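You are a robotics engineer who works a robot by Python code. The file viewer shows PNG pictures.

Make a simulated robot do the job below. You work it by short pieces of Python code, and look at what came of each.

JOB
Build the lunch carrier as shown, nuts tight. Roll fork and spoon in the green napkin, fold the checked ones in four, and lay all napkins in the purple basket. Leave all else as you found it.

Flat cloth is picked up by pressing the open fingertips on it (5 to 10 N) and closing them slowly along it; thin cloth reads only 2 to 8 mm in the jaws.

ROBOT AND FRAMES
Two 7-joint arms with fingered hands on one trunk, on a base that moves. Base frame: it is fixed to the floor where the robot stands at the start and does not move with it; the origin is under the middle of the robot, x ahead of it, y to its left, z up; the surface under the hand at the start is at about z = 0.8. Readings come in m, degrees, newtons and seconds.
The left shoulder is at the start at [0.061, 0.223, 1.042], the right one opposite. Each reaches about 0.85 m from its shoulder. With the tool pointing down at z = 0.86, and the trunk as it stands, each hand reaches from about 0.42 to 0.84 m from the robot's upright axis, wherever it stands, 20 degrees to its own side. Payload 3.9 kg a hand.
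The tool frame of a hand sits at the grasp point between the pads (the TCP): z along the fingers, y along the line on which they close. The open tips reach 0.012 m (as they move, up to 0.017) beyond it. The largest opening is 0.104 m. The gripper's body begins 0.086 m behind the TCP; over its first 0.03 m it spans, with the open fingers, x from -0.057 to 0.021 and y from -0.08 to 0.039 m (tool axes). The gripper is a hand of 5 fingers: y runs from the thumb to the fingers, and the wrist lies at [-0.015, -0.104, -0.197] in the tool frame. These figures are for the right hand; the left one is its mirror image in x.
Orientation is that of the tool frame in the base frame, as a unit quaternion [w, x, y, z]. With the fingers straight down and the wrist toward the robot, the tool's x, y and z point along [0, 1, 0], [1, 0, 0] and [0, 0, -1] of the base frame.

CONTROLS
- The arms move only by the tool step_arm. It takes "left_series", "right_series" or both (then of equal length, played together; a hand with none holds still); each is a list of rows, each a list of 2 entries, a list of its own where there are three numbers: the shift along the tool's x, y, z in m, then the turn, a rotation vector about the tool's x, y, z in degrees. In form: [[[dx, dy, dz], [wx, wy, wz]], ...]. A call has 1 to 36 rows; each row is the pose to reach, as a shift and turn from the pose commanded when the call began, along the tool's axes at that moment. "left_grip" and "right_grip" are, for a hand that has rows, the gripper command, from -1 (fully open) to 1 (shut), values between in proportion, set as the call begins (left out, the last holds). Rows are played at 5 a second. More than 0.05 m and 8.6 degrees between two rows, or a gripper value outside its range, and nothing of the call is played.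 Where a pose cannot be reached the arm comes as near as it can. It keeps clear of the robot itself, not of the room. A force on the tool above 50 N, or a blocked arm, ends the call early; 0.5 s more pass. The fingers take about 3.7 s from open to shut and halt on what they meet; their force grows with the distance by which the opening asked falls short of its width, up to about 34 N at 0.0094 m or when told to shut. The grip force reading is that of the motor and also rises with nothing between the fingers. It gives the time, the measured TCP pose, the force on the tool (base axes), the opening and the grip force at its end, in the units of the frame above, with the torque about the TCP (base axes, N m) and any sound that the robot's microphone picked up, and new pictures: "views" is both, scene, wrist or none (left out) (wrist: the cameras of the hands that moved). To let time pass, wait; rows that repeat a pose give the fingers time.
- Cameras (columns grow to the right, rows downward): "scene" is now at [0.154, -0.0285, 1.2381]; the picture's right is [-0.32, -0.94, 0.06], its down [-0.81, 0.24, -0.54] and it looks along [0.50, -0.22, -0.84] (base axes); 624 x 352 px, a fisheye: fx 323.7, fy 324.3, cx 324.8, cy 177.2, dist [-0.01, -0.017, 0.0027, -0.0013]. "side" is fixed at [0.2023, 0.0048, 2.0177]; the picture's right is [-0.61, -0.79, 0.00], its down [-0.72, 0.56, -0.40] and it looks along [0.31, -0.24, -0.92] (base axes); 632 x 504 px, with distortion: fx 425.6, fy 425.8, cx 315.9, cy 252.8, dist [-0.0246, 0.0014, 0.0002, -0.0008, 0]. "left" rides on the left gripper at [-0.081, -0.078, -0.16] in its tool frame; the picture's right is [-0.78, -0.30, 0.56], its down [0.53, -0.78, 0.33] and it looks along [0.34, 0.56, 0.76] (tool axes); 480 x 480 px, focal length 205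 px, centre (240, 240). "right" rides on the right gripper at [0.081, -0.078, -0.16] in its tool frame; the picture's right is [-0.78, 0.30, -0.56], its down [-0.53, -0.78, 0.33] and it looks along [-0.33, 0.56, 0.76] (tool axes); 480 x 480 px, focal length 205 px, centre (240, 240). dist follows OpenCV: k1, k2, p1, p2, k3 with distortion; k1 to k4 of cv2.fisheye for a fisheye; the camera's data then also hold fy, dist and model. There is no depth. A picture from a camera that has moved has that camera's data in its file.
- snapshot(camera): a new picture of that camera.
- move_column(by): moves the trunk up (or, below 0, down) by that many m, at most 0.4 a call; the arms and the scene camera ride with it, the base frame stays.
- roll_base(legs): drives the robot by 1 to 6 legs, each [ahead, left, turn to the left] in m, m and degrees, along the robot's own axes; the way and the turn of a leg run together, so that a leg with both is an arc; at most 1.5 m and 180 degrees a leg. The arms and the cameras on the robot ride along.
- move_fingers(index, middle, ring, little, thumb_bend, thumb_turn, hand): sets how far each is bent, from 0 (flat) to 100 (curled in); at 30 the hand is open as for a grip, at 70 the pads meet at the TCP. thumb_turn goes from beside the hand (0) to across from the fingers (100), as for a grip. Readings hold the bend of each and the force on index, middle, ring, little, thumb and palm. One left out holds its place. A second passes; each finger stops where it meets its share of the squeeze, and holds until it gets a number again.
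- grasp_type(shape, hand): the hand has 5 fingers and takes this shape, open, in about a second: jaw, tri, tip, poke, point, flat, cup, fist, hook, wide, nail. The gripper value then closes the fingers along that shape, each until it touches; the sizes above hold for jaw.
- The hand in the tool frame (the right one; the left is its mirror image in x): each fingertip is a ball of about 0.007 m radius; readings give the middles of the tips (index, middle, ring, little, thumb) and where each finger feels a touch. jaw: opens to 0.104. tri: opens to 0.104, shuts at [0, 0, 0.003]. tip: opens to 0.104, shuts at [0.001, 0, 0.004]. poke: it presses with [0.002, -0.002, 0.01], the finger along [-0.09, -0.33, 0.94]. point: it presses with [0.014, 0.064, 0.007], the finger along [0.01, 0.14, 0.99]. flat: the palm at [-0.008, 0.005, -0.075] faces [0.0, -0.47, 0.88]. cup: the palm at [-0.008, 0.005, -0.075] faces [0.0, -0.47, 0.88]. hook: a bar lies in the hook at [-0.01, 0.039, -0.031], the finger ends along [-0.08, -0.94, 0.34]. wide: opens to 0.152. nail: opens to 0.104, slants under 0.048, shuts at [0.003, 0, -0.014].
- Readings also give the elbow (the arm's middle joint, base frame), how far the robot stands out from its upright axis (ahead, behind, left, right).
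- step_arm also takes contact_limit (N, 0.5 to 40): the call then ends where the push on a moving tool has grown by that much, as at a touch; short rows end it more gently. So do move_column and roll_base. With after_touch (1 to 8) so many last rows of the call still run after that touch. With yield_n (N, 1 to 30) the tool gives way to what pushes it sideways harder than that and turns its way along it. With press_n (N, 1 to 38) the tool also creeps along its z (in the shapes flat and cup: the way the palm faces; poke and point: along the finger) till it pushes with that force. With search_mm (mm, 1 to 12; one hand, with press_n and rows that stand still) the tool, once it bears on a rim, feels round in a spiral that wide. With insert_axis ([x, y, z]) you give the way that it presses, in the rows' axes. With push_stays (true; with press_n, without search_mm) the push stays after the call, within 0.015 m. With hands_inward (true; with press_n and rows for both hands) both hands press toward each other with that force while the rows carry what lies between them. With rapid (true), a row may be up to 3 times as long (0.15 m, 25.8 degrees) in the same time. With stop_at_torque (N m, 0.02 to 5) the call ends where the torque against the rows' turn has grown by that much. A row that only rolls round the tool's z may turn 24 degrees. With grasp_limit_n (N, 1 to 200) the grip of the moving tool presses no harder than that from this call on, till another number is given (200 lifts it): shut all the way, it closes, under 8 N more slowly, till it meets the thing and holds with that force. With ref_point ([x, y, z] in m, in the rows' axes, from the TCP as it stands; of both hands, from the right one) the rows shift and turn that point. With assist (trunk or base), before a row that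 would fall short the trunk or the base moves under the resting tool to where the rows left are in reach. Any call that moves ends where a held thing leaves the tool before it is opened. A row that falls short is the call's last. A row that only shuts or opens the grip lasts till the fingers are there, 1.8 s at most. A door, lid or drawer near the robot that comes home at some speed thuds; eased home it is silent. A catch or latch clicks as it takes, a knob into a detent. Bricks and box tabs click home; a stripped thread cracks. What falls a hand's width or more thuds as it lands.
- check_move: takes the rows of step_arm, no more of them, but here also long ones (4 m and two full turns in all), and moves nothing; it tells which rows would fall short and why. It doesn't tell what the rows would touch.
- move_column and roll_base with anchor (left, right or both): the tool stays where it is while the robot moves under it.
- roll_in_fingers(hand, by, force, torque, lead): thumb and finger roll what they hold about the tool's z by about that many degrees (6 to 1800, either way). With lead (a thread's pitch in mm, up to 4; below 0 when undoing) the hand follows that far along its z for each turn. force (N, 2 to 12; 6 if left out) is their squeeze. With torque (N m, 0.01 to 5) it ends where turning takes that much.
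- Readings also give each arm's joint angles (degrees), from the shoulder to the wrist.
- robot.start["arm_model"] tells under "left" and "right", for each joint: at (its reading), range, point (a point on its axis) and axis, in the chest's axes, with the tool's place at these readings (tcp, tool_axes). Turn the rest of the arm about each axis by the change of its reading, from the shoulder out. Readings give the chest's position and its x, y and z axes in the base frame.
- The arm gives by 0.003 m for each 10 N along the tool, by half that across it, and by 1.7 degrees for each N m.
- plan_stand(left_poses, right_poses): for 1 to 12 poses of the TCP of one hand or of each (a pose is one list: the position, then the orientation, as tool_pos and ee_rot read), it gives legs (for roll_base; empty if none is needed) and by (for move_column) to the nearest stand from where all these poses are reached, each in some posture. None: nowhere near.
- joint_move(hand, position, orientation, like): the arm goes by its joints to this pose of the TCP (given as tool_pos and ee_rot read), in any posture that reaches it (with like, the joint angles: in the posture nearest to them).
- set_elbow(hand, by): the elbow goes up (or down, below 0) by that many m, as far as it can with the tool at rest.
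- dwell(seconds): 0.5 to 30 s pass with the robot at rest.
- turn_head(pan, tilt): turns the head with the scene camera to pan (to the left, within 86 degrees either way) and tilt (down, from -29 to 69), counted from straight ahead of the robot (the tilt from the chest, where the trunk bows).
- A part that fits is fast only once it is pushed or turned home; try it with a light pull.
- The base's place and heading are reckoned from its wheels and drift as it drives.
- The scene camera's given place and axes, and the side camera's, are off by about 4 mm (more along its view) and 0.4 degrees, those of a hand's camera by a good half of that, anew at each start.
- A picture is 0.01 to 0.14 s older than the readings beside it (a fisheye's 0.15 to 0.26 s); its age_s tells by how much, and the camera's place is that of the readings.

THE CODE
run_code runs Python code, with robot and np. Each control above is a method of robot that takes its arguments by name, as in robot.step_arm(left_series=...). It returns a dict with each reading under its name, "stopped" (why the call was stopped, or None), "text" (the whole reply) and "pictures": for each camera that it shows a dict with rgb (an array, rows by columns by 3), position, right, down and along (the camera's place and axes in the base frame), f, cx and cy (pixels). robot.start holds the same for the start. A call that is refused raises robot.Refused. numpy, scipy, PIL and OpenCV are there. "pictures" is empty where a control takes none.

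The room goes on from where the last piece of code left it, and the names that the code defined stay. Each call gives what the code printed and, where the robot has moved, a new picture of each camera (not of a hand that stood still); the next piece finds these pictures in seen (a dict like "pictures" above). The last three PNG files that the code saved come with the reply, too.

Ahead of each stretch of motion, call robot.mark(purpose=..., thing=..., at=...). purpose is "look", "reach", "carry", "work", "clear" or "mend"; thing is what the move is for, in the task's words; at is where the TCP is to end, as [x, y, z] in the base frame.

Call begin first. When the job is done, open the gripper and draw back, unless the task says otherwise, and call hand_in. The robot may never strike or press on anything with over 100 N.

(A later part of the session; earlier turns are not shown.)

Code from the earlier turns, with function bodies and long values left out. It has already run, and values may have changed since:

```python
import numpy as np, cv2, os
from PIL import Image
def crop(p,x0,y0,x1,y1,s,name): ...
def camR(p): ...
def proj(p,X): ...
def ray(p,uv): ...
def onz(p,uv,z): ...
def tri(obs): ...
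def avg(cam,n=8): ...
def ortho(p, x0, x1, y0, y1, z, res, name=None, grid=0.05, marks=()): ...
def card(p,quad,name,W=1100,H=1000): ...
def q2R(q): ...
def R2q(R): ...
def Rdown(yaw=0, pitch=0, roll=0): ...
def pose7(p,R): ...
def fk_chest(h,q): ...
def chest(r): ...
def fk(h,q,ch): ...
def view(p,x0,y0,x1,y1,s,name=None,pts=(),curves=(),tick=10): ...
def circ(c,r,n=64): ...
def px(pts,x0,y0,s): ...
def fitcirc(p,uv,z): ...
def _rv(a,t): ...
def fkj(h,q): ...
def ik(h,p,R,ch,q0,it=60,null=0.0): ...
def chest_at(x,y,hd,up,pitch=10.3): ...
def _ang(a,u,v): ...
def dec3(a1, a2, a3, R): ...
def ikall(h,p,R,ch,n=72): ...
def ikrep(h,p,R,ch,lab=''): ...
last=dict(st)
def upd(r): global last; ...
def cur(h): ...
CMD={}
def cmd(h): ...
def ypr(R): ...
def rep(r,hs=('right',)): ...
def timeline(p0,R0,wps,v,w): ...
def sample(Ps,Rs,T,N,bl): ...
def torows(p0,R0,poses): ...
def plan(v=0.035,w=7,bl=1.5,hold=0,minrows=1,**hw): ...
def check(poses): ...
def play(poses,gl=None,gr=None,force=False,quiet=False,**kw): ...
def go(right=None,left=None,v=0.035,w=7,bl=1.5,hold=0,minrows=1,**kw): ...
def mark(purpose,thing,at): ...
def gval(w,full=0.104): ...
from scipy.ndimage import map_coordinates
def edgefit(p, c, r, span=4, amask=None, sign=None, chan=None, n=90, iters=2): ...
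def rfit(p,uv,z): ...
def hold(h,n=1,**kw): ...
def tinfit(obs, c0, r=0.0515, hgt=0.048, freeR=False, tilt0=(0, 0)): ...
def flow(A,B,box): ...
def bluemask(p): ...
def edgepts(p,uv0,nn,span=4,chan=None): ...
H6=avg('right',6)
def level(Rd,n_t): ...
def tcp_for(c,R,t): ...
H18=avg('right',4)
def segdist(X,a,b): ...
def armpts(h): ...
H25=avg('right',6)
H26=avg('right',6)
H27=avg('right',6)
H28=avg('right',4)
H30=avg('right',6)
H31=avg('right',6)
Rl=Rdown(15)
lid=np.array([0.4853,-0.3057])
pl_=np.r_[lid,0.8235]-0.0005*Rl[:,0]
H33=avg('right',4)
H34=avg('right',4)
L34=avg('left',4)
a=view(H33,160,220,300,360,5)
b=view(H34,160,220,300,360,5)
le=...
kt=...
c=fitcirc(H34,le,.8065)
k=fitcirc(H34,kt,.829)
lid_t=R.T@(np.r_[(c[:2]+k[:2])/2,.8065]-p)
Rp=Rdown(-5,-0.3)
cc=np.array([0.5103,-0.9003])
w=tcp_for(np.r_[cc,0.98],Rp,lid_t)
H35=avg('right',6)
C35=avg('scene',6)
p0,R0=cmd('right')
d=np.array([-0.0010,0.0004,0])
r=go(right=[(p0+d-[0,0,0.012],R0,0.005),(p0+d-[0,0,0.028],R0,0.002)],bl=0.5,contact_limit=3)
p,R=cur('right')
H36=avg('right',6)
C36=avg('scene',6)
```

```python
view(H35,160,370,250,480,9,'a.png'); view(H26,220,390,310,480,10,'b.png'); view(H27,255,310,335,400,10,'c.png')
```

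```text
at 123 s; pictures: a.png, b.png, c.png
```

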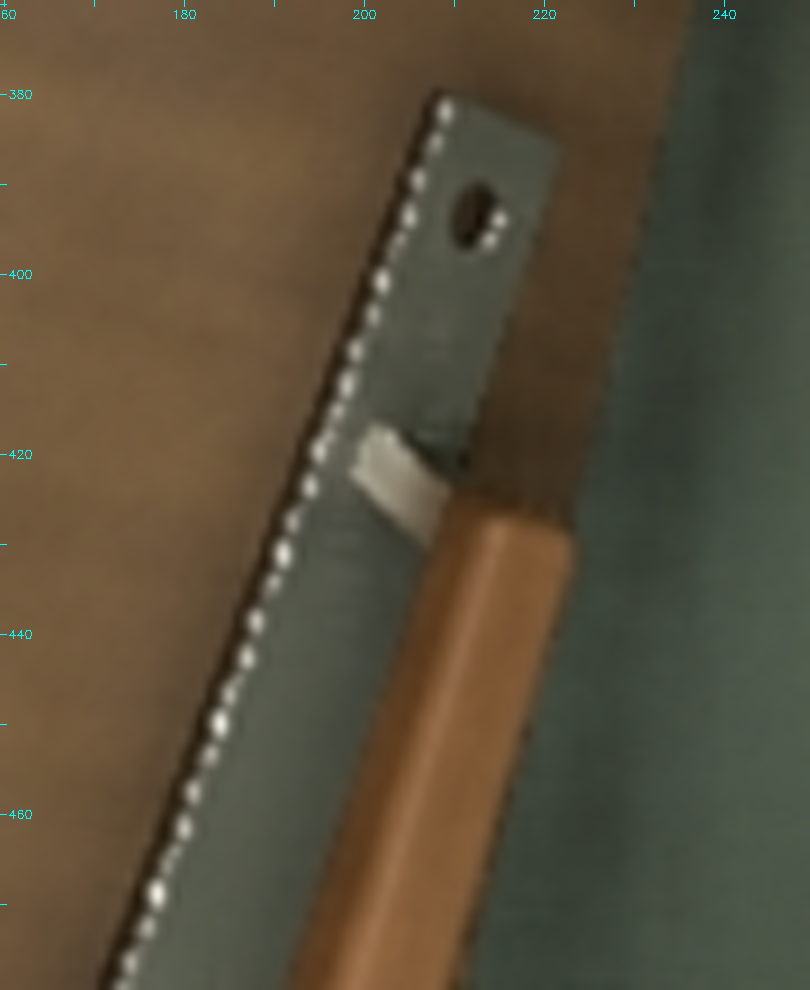

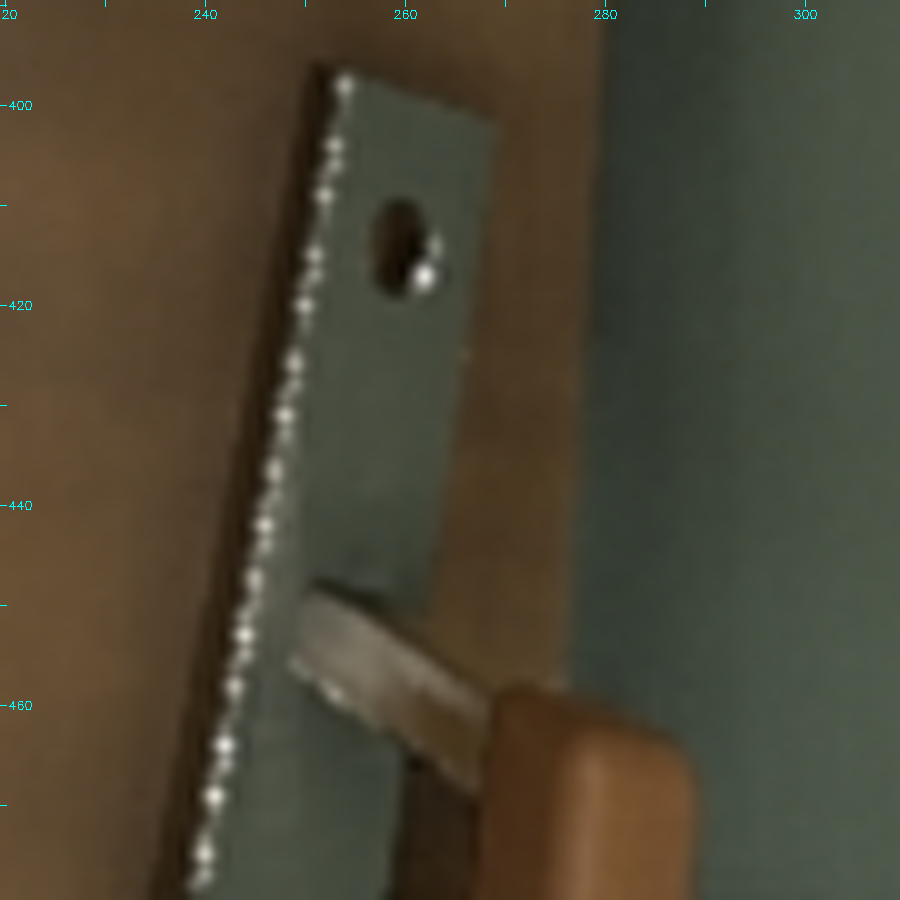

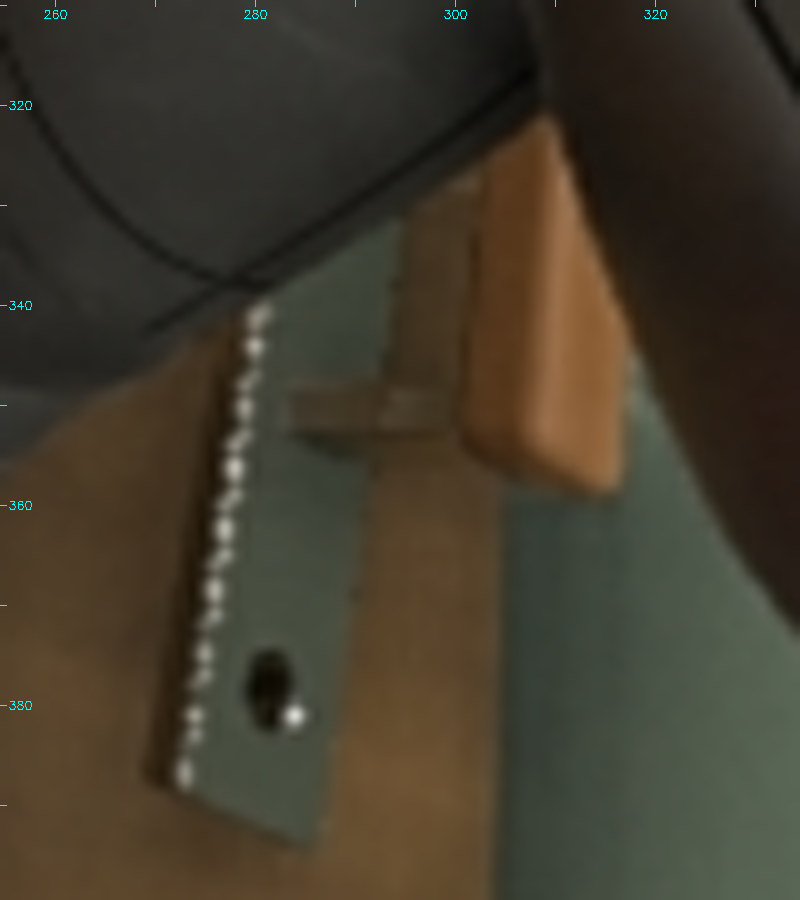

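```python
hf=[(H35,px((476,217),160,370,9)),(H26,px((403,250),220,390,10)),(H18,px((929,398),190,350,6))]
print('far hole',tri(hf))
for z in(.804,.806): print(z,[onz(p,u,z)[:2] for p,u in hf], onz(H27,px((272,690),255,310,10),z)[:2],onz(H6,proj(H6,np.array([.2611,-.9975,.805])),z)[:2])
def box(c,yaw,L,W,z0,z1):
    u=np.array([np.cos(np.radians(yaw)),np.sin(np.radians(yaw)),0]); v=np.array([-u[1],u[0],0]); c=np.r_[c[:2],0]
    q=[c+a*L/2*u+b*W/2*v for a,b in((1,1),(1,-1),(-1,-1),(-1,1),(1,1))]
    return [np.array(q)+[0,0,z0],np.array(q)+[0,0,z1]]+[np.array([x+[0,0,z0],x+[0,0,z1]]) for x in q[:4]]
hc=np.array([0.3318,-1.0078]); hy=-8.2
cv=box(hc,hy,.17,.028,.80,.806)+box(hc,hy,.082,.018,.838,.854)
a=view(H35,160,370,250,480,6,curves=cv); b=view(H26,220,370,310,480,6,curves=cv); c=view(H27,255,300,335,410,6,curves=cv)
Image.fromarray(np.hstack([a,b,c])).save('a.png')
```

```text
far hole (array([ 0.3996, -1.016 ,  0.8062]), [array([0. , 0.1]), array([-0.5, -0.2]), array([ 0.3, -0.1])])
0.804 [array([ 0.3994, -1.0171]), array([ 0.3991, -1.0186]), array([ 0.3973, -1.0173])] [ 0.2615 -0.9991] [ 0.2608 -0.998 ]
0.806 [array([ 0.3997, -1.016 ]), array([ 0.3994, -1.0169]), array([ 0.3998, -1.0154])] [ 0.2614 -0.9971] [ 0.2614 -0.997 ]
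at 123 s; pictures: a.png
```

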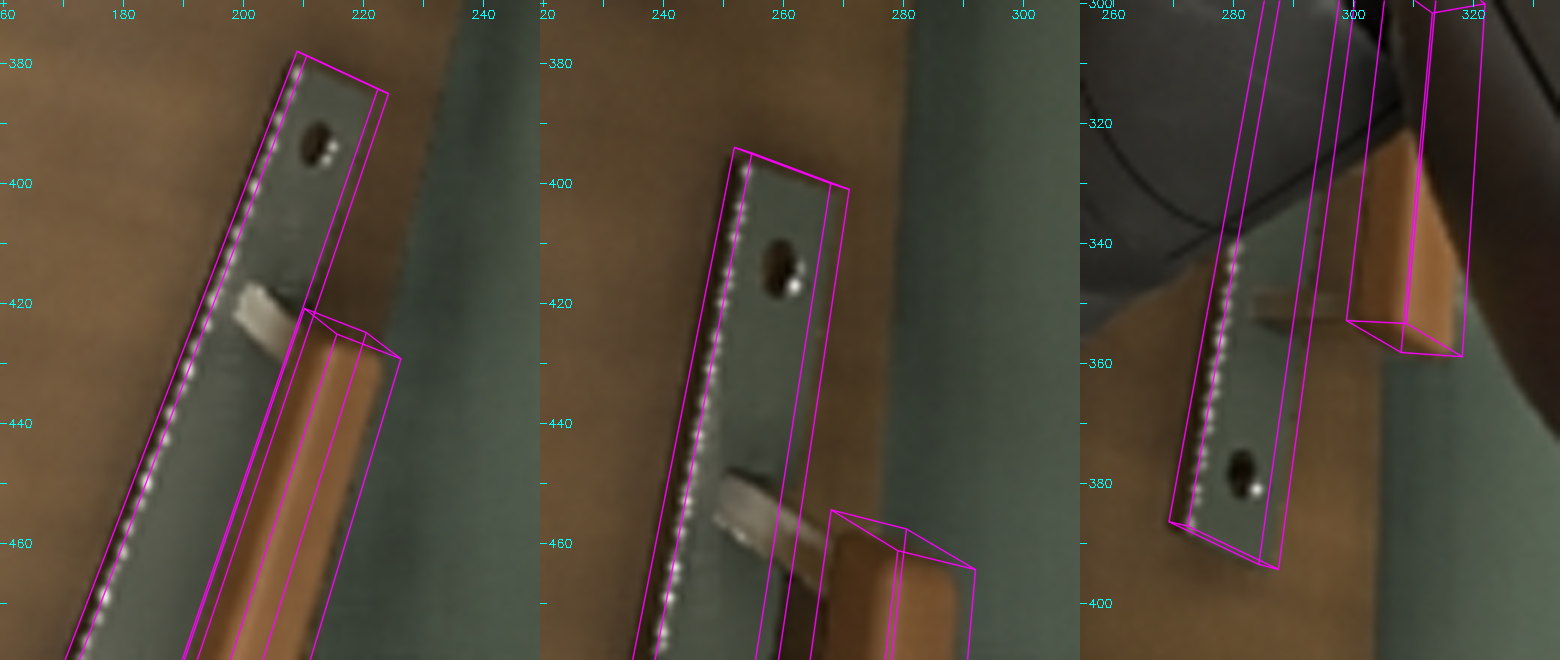

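```python
CMD.pop('right',None); p0,R0=cur('right')
mark('clear','lid',p0+[0,0,0.05])
r=hold('right',1,gr=gval(0.04),quiet=True)
r=go(right=[(p0+[-0.01,0,0.055],R0,0.03)],gr=-1,quiet=True)
r=upd(robot.grasp_type(shape='tri',hand='right')); print(last['right_fingertips'],last['right_bend'])
H37=avg('right',6); C37=avg('scene',6)
hc=np.array([0.3305,-1.0065]); Rh=Rdown(-97.8)
ph=np.r_[hc,0.8485]
mark('reach','handle',ph)
r=go(right=[([0.40,-0.93,1.0],Rdown(-50)),([0.345,-0.975,0.93],Rdown(-90)),(ph+[0,0.004,0.035],Rh,0.025)],gr=gval(0.034),v=0.03,w=6.5)
print(last['right_fingertips'],last['stands out'])
H38=avg('right',6); C38=avg('scene',6); S38=avg('side',6)
cv=box(hc,-7.8,.168,.028,.80,.806)+box(hc,-7.8,.08,.016,.838,.854)
view(H38,110,190,330,380,5,'a.png',curves=cv); view(C38,440,130,600,290,6,'b.png')
```

```text
[[0.008, 0.0587, 0.0029], [-0.01, 0.0519, 0.0036], [-0.0252, -0.007, -0.0552], [-0.0364, -0.0089, -0.0602], [-0.0006, -0.0592, 0.0016]] [30.0, 35.0, 95.0, 96.0, 35.0, 98.0]
t 131.7 stopped: None
   * right joints allow a turn about the tool's z of : [70.0, -80.0]
  right [0.33, -1.003, 0.8834] ypr [-97.9   0.1  -0.1] F [0.1, 0.3, -0.1] M [-0.05, 0.0, -0.02] w 0.0343 gf 0.0
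     ff [0.0, 0.0, 0.0, 0.0, 0.0, 0.0] q [80.0, 99.5, -103.9, 113.5, 47.5, -84.3, 122.2] elb [0.059, -0.952, 1.205]
[[0.008, 0.0239, 0.0035], [-0.0088, 0.0233, 0.0042], [-0.0252, -0.007, -0.0552], [-0.0357, -0.0095, -0.0621], [-0.0005, -0.0255, 0.0031]] [0.46, 0.36, 0.62, 0.66]
at 132 s; pictures: scene, right, side, a.png, b.png
```

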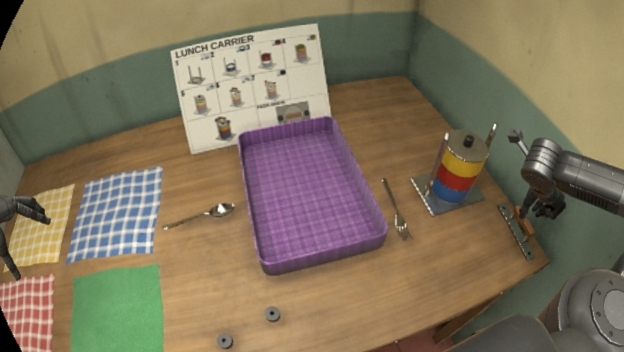

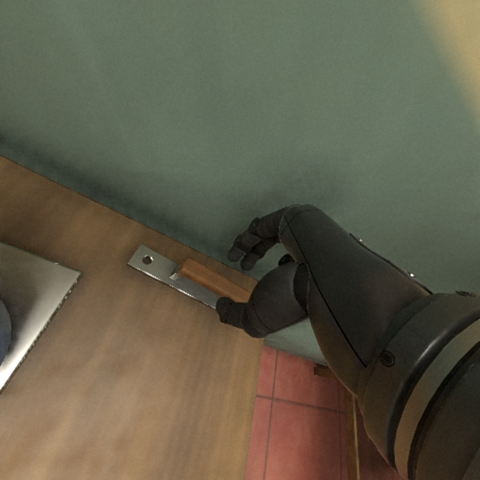

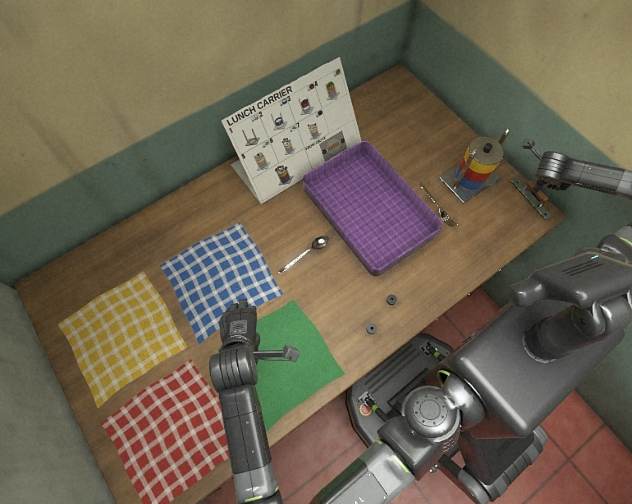

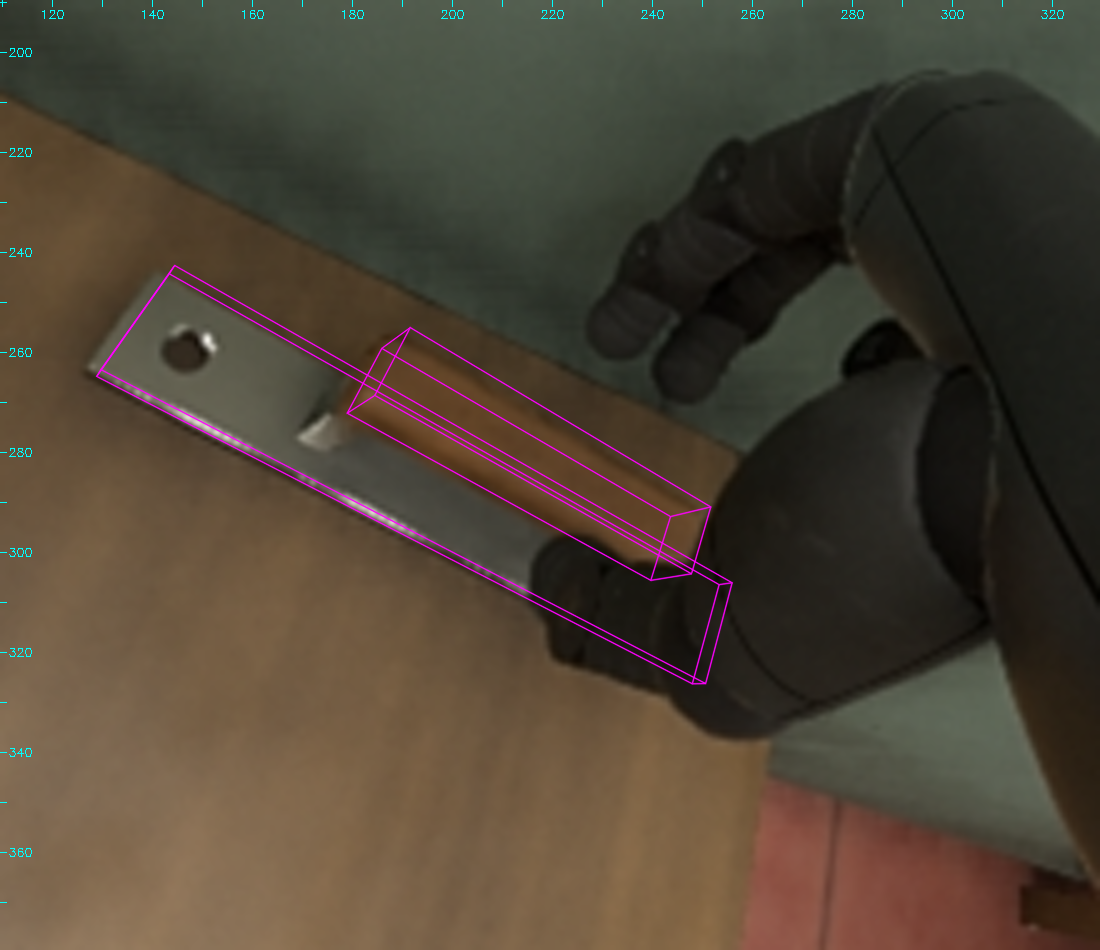

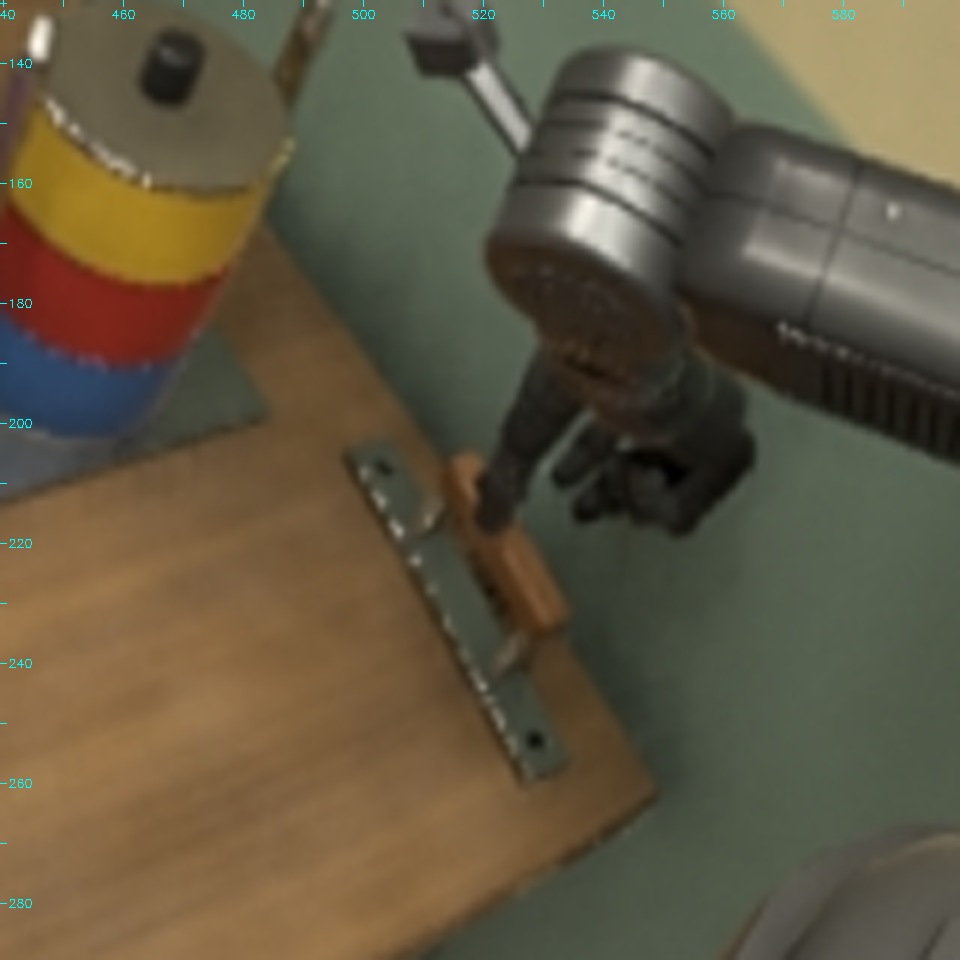

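```python
print('wall',onz(H38,px([(770,773),(1080,875)],110,190,5),0.0))
print('hole',onz(H38,px((186,349),110,190,5),0.806))
hc=np.array([0.3328,-1.0062]); ph=np.r_[hc,0.8492]+[0.0005,0.0005,0]
mark('reach','handle',ph)
r=go(right=[(ph,Rh)],v=0.008,contact_limit=4,grasp_limit_n=18,gr=gval(0.03))
if not r['stopped']:
    r=hold('right',1,gr=1,quiet=True)
    r=upd(robot.dwell(seconds=0.5)); rep(r); print(last['right_fingertips'],last['right_bend'],last['stands out'])
H39=avg('right',6); view(H39,110,190,330,380,5,'a.png')
```

```text
wall [[-0.4441 -1.0571  0.    ]
 [-1.0155 -1.0404  0.    ]]
hole [ 0.402  -1.0147  0.806 ]
t 133.6 stopped: None
   * right joints allow a turn about the tool's z of : [70.0, -80.0]
  right [0.3333, -1.0055, 0.8493] ypr [-97.9   0.1  -0.1] F [-0.5, -0.1, -0.2] M [0.0, -0.08, 0.03] w 0.0289 gf 0.0
     ff [0.0, 0.1, 0.0, 0.1, 0.1, 0.0] q [76.8, 96.0, -107.1, 109.8, 45.9, -79.4, 126.3] elb [0.078, -0.953, 1.201]
t 135.7 stopped: None
   * left_mean force : [-0.25, 0.31, 0.13]
   * right_mean force : [-0.54, -0.17, -0.11]
   * right_touch : [[0.0078, 0.0098, 0.0039], [-0.0083, 0.0092, 0.0037], None, None, [0.0, -0.008, 0.0036]]
  right [0.3335, -1.0055, 0.8493] ypr [-97.8   0.1   0. ] F [-0.6, -0.1, -0.3] M [0.0, -0.1, 0.04] w 0.0133 gf 17.9
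     ff [8.4, 8.6, 0.1, 0.0, 17.0, 0.0] q [76.8, 96.0, -107.1, 109.8, 45.8, -79.4, 126.3] elb [0.078, -0.953, 1.201]
[[0.0083, 0.0142, 0.0041], [-0.0092, 0.0141, 0.0039], [-0.0257, -0.0058, -0.0644], [-0.0357, -0.0068, -0.0688], [0.0002, -0.0134, 0.0026]] [64.0, 65.0, 100.0, 100.0, 65.0, 100.0] [0.46, 0.36, 0.62, 0.66]
at 136 s; pictures: scene, right, side, a.png
```

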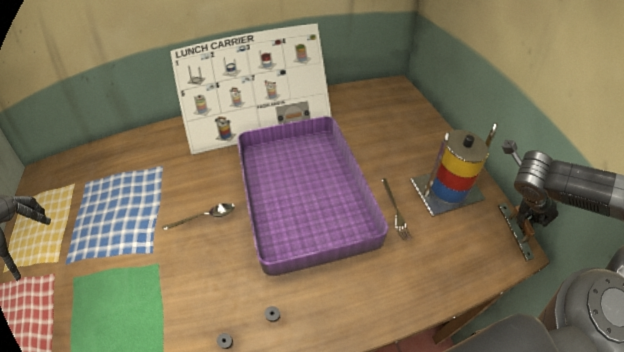

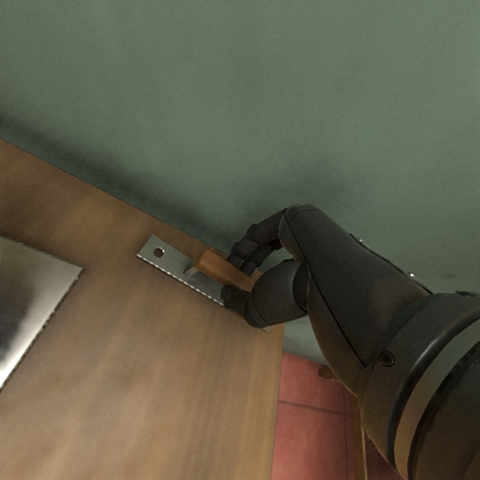

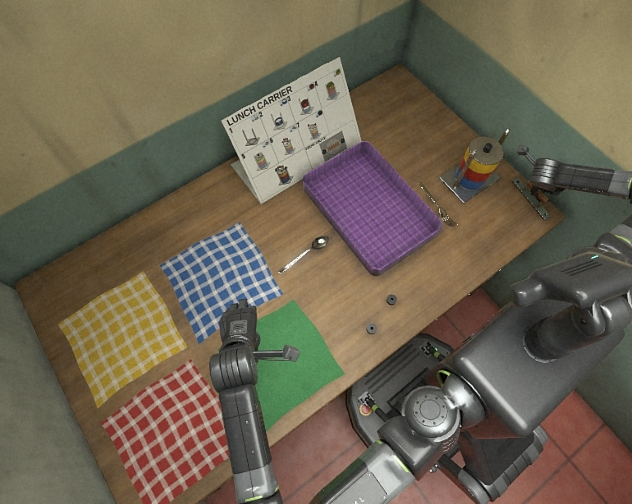

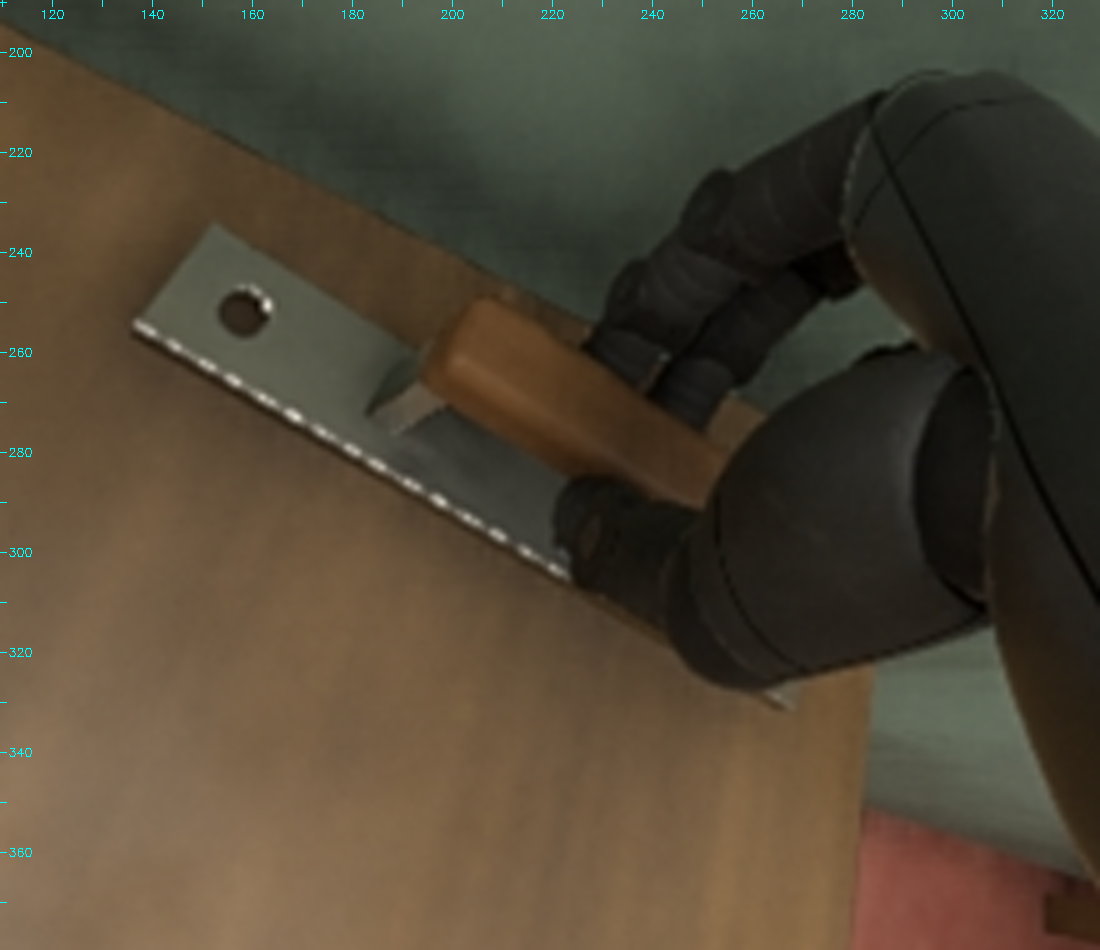

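```python
def edgeslope(p,a,b,z,half=0.006,nseg=6):
    a=np.array(a,float); b=np.array(b,float); L=np.linalg.norm(b-a); u=(b-a)/L; v=np.array([-u[1],u[0]])
    t=np.linspace(0,L,nseg*40); s=np.arange(-half,half+1e-9,5e-5)
    X=a+t[:,None,None]*u+s[None,:,None]*v; X=np.concatenate([X,np.full(X.shape[:2]+(1,),z)],-1); uv=proj(p,X)
    im=p['rgb'].astype(float); V=np.stack([map_coordinates(im[...,k],[uv[...,1],uv[...,0]],order=3,mode='nearest') for k in range(3)],-1)
    V=V.reshape(nseg,40,len(s),3).mean(1); ch=(V[...,0]-V[...,2])/(V.sum(-1)+30)   # wood is redder than steel
    from scipy.ndimage import gaussian_filter1d
    g=np.abs(gaussian_filter1d(ch,10,axis=1,order=1)); o=s[g.argmax(1)]; tt=t.reshape(nseg,40).mean(1)
    k=np.polyfit(tt,o,1); ang=np.degrees(np.arctan2(u[1],u[0])+k[0])
    return round(ang,2),np.round(a+u*L/2+v*np.polyval(k,L/2),4),round(np.std(o-np.polyval(k,tt))*1e3,2)
for nm,Hh in dict(H25=H25,H26=H26,H27=H27,H30=H30,H31=H31,H35=H35,H36=H36,H37=H37).items():
    print(nm,'front',edgeslope(Hh,[.4533,-.822],[.4485,-.92 if nm in('H25','H26') else -.955],.805),'left',edgeslope(Hh,[.458,-.8175],[.52 if nm!='H27' else .55,-.8200],.805))
for nm,Hh in dict(H38=H38,H39=H39).items():
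    print(nm,'plate front',edgeslope(Hh,[.452,-.90],[.4485,-.98],.805))
    print(nm,'bar',edgeslope(Hh,[.415,-1.003],[.33,-.9913],.803,half=.004))
ortho(H37,0.43,0.60,-1.0,-0.80,0.806,0.00025,'a.png',grid=0.02)
ortho(H39,0.23,0.43,-1.04,-0.97,0.806,0.0002,'b.png',grid=0.01)
view(H37,130,200,290,360,6,'c.png')
```

```text
H25 front (np.float64(-92.54), array([ 0.4521, -0.8711]), np.float64(0.07)) left (np.float64(-2.54), array([ 0.4891, -0.8169]), np.float64(0.02))
H26 front (np.float64(-92.8), array([ 0.452 , -0.8711]), np.float64(0.11)) left (np.float64(-2.44), array([ 0.4891, -0.817 ]), np.float64(0.03))
H27 front (np.float64(-92.6), array([ 0.4501, -0.8885]), np.float64(0.03)) left (np.float64(-2.6), array([ 0.5041, -0.8165]), np.float64(0.04))
H30 front (np.float64(-92.7), array([ 0.4511, -0.8885]), np.float64(0.12)) left (np.float64(-2.36), array([ 0.4891, -0.8166]), np.float64(0.03))
H31 front (np.float64(-92.65), array([ 0.4511, -0.8885]), np.float64(0.19)) left (np.float64(-2.4), array([ 0.4891, -0.817 ]), np.float64(0.02))
H35 front (np.float64(-92.29), array([ 0.4512, -0.8885]), np.float64(0.11)) left (np.float64(-2.4), array([ 0.4891, -0.8166]), np.float64(0.02))
H36 front (np.float64(-92.56), array([ 0.4511, -0.8885]), np.float64(0.12)) left (np.float64(-2.49), array([ 0.4891, -0.8166]), np.float64(0.02))
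H37 front (np.float64(-92.44), array([ 0.4511, -0.8885]), np.float64(0.12)) left (np.float64(-2.51), array([ 0.4891, -0.8163]), np.float64(0.03))
H38 plate front (np.float64(-92.77), array([ 0.4503, -0.94  ]), np.float64(0.31))
H38 bar (np.float64(172.37), array([ 0.3725, -0.9972]), np.float64(0.15))
H39 plate front (np.float64(-92.38), array([ 0.4504, -0.94  ]), np.float64(0.07))
H39 bar (np.float64(170.26), array([ 0.3722, -0.9991]), np.float64(0.01))
at 136 s; pictures: a.png, b.png, c.png
```

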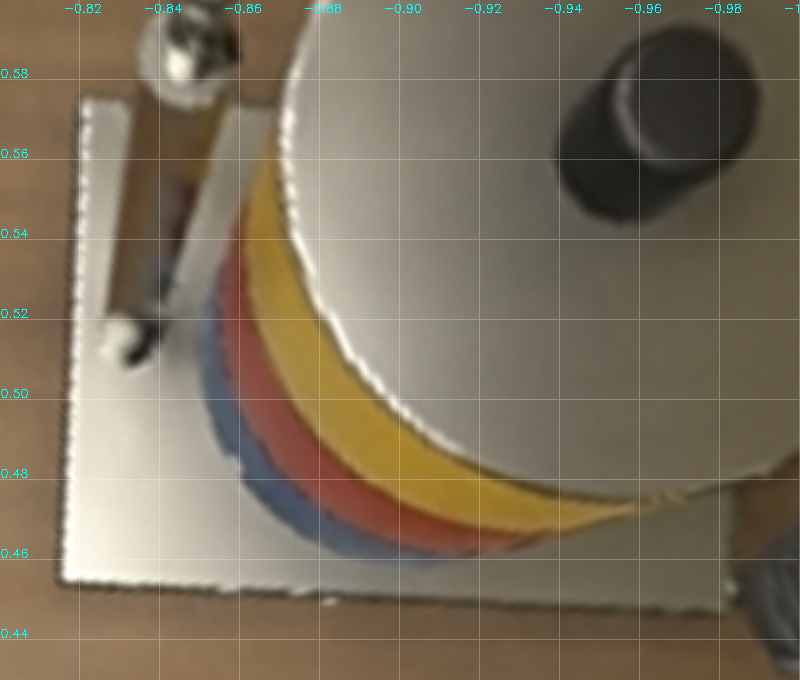

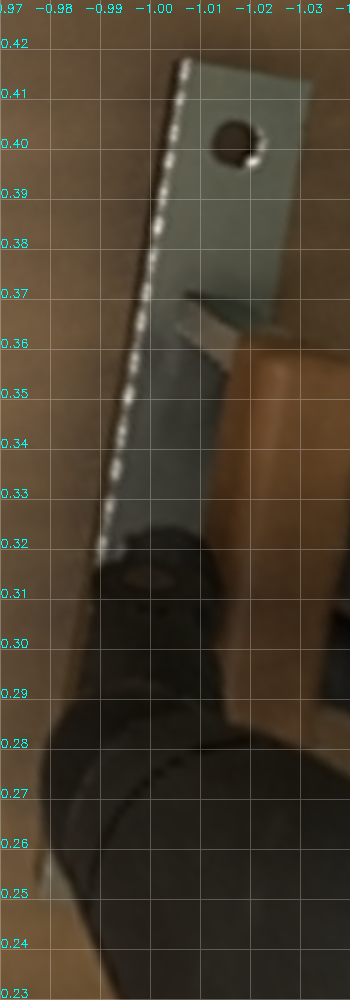

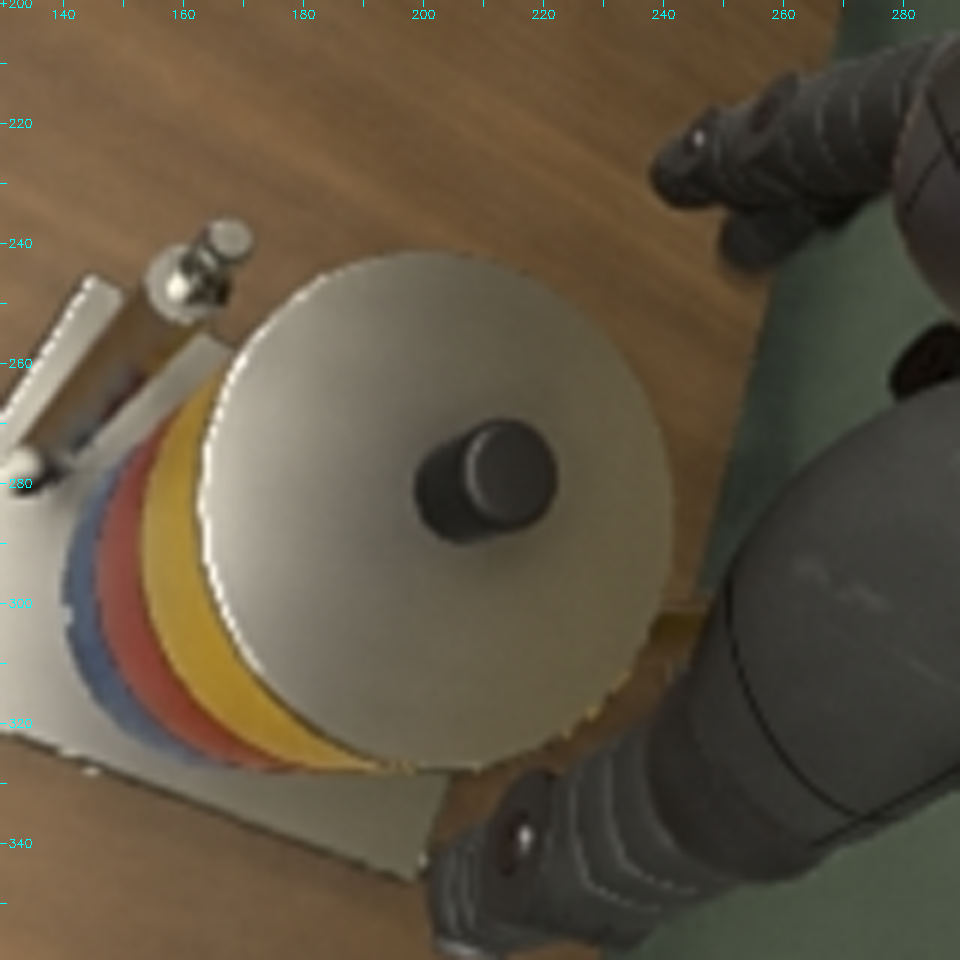

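```python
obs=[(H30,px((265,210),140,190,5)),(H31,px((335,153),140,190,5)),(H35,px((165,234),140,190,5)),(H36,px((221,174),140,190,5)),(H37,px((229,240),130,200,6)),(H28,px((684,42),240,5,5))]
tipL,rs=tri(obs); print(tipL,rs); print(tri(obs[:5]))
for z in(1.005,1.007): print(z,[onz(p,u,z)[:2] for p,u in obs[:5]])
p,R=cur('right')
hole_t=R.T@(onz(H39,px((245,311),110,190,5),0.806)-p); print('hole in tool',hole_t)
bar_dyaw=(170.26-180)-(ypr(R)[0]+90); print(bar_dyaw)
Rp=Rdown(-2.5-bar_dyaw,ypr(R)[1],ypr(R)[2])
hov=tcp_for([tipL[0],tipL[1],1.007+0.006+0.010],Rp,hole_t); print(hov)
p0,R0=cmd('right')
mark('carry','handle',hov-[0,0,0.036])
r=go(right=[(p0+[0,0.003,0.015],R0,0.008),(p0+[0.0,0.05,0.09],R0,0.025),([0.375,-0.915,1.04],Rdown(-55)),([0.44,-0.903,1.09],Rdown(-12)),(hov+[0,0,0.02],Rp),(hov,Rp,0.012)],v=0.028,w=6,bl=1.2)
print(last['right_fingertips'])
H40=avg('right',8); C40=avg('scene',8)
view(H40,110,190,330,380,5,'a.png'); view(C40,420,85,520,175,10,'b.png')
```

```text
[ 0.5137 -0.832   1.0077] [array([ 0.2, -0.5]), array([-0.3, -0.4]), array([-0.3,  0.1]), array([-0.4,  0.1]), array([-0. , -0.1]), array([0.5, 0.9])]
(array([ 0.5141, -0.8323,  1.007 ]), [array([ 0.3, -0.4]), array([-0.2, -0.1]), array([-0.1,  0.2]), array([-0.2,  0.3]), array([ 0.2, -0. ])])
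1.005 [array([ 0.5149, -0.8326]), array([ 0.5155, -0.8329]), array([ 0.5152, -0.8325]), array([ 0.5155, -0.8326]), array([ 0.5149, -0.8324])]
1.007 [array([ 0.5137, -0.8322]), array([ 0.514 , -0.8324]), array([ 0.5142, -0.8323]), array([ 0.5143, -0.8323]), array([ 0.514 , -0.8322])]
hole in tool [0.0685 0.0028 0.0433]
-1.940000000000012
[ 0.5102 -0.9005  1.0663]
t 141.3 stopped: None
   * right_touch : [[0.0078, 0.0092, 0.0032], [-0.008, 0.0092, 0.0045], None, None, [0.0002, -0.0092, 0.0031]]
   * right joints allow a turn about the tool's z of : [170.0, -110.0]
  right [0.5108, -0.9002, 1.066] ypr [-0.6  0.2 -0.1] F [-0.4, -0.1, -1.6] M [0.0, -0.05, -0.02] w 0.0125 gf 18.0
     ff [7.8, 8.6, 0.0, 0.0, 16.3, 0.0] q [94.0, 90.6, -81.7, 102.0, 83.9, -64.6, 13.4] elb [0.111, -0.953, 1.206]
[[0.0075, 0.0146, 0.0026], [-0.0077, 0.0127, 0.0039], [-0.0242, -0.0044, -0.0658], [-0.037, -0.0051, -0.071], [-0.0002, -0.0146, 0.0033]]
at 141 s; pictures: scene, right, side, a.png, b.png
```

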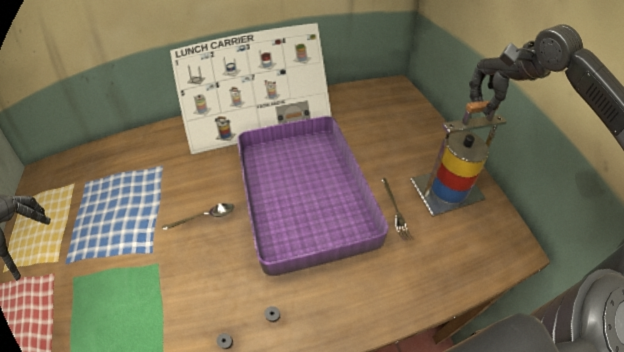

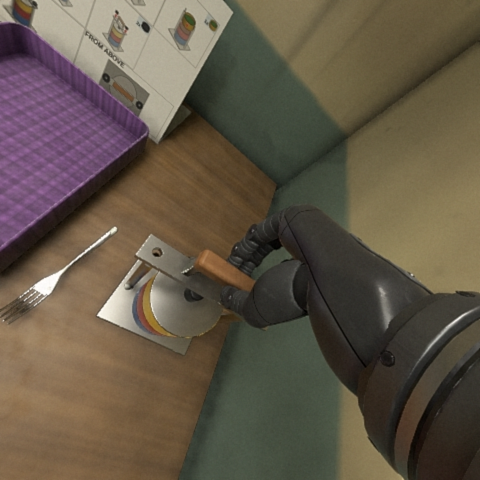

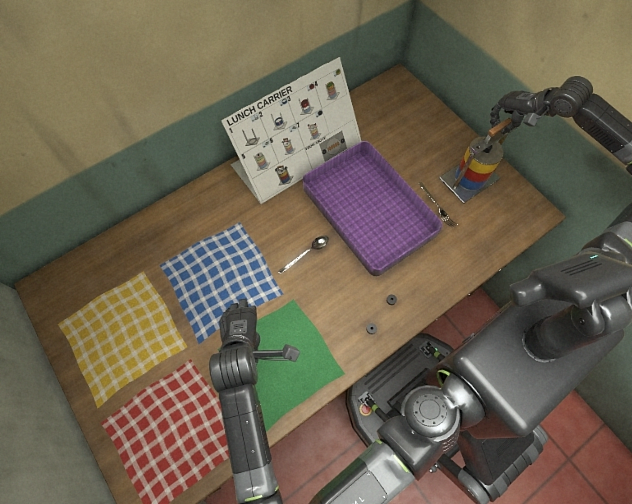

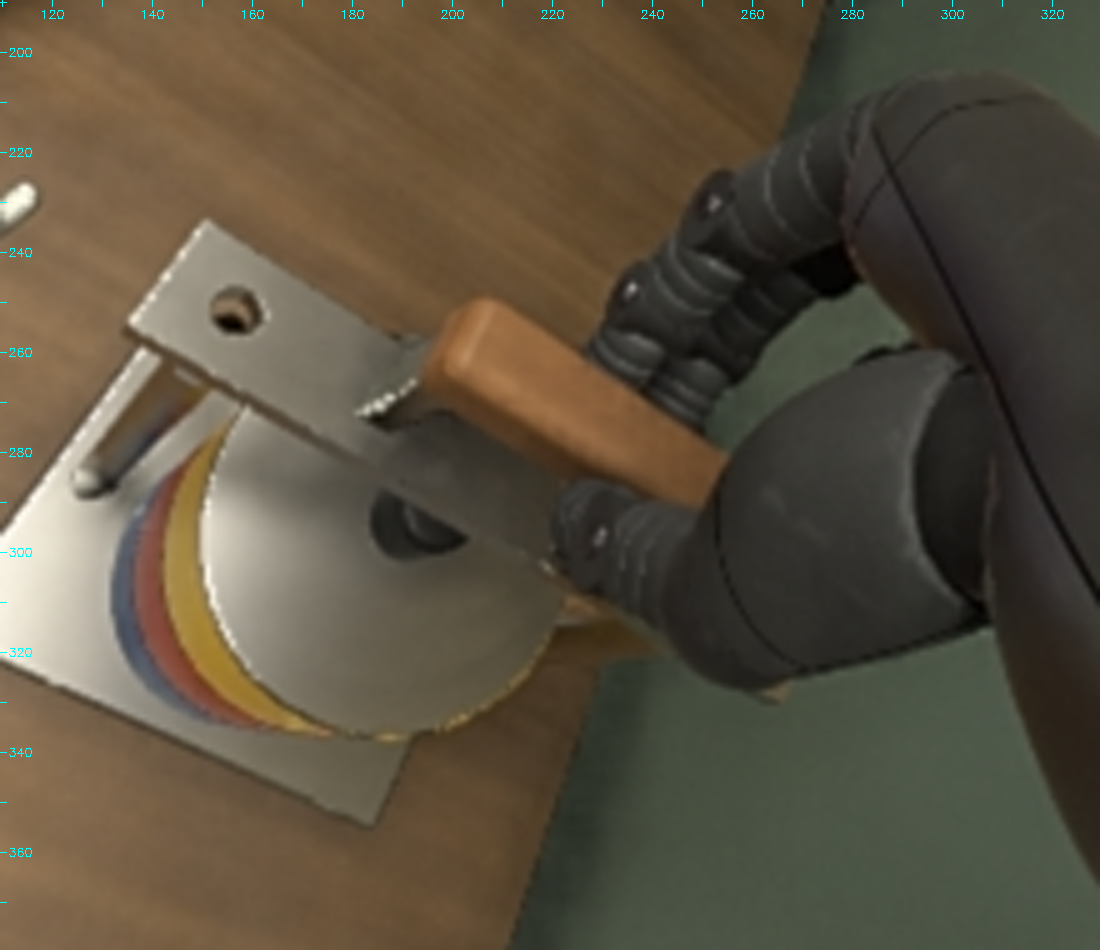

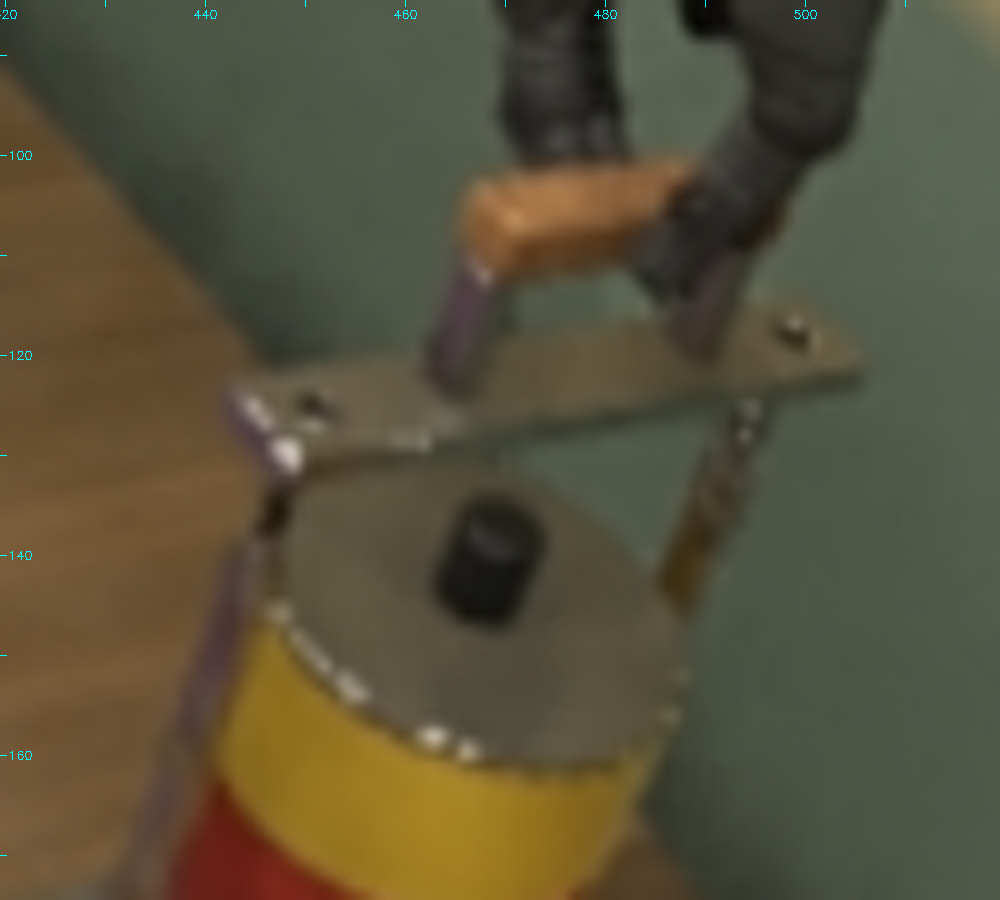

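```python
a=view(H39,130,228,210,285,9); b=view(H40,130,228,210,285,9); 
c=view(H39,205,283,285,340,9); d=view(H40,205,283,285,340,9)
c=np.clip((c/255.)**0.7*255,0,255).astype(np.uint8); a=np.clip((a/255.)**0.7*255,0,255).astype(np.uint8)
Image.fromarray(np.vstack([np.hstack([a,b]),np.hstack([c,d])])).save('a.png')
print('plate',edgeslope(H40,[.4533,-.822],[.4485,-.975],.805),edgeslope(H40,[.458,-.8175],[.52,-.8200],.805))
```

```text
plate (np.float64(-92.59), array([ 0.4505, -0.8985]), np.float64(0.18)) (np.float64(-2.4), array([ 0.4891, -0.8163]), np.float64(0.04))
at 141 s; pictures: a.png
```

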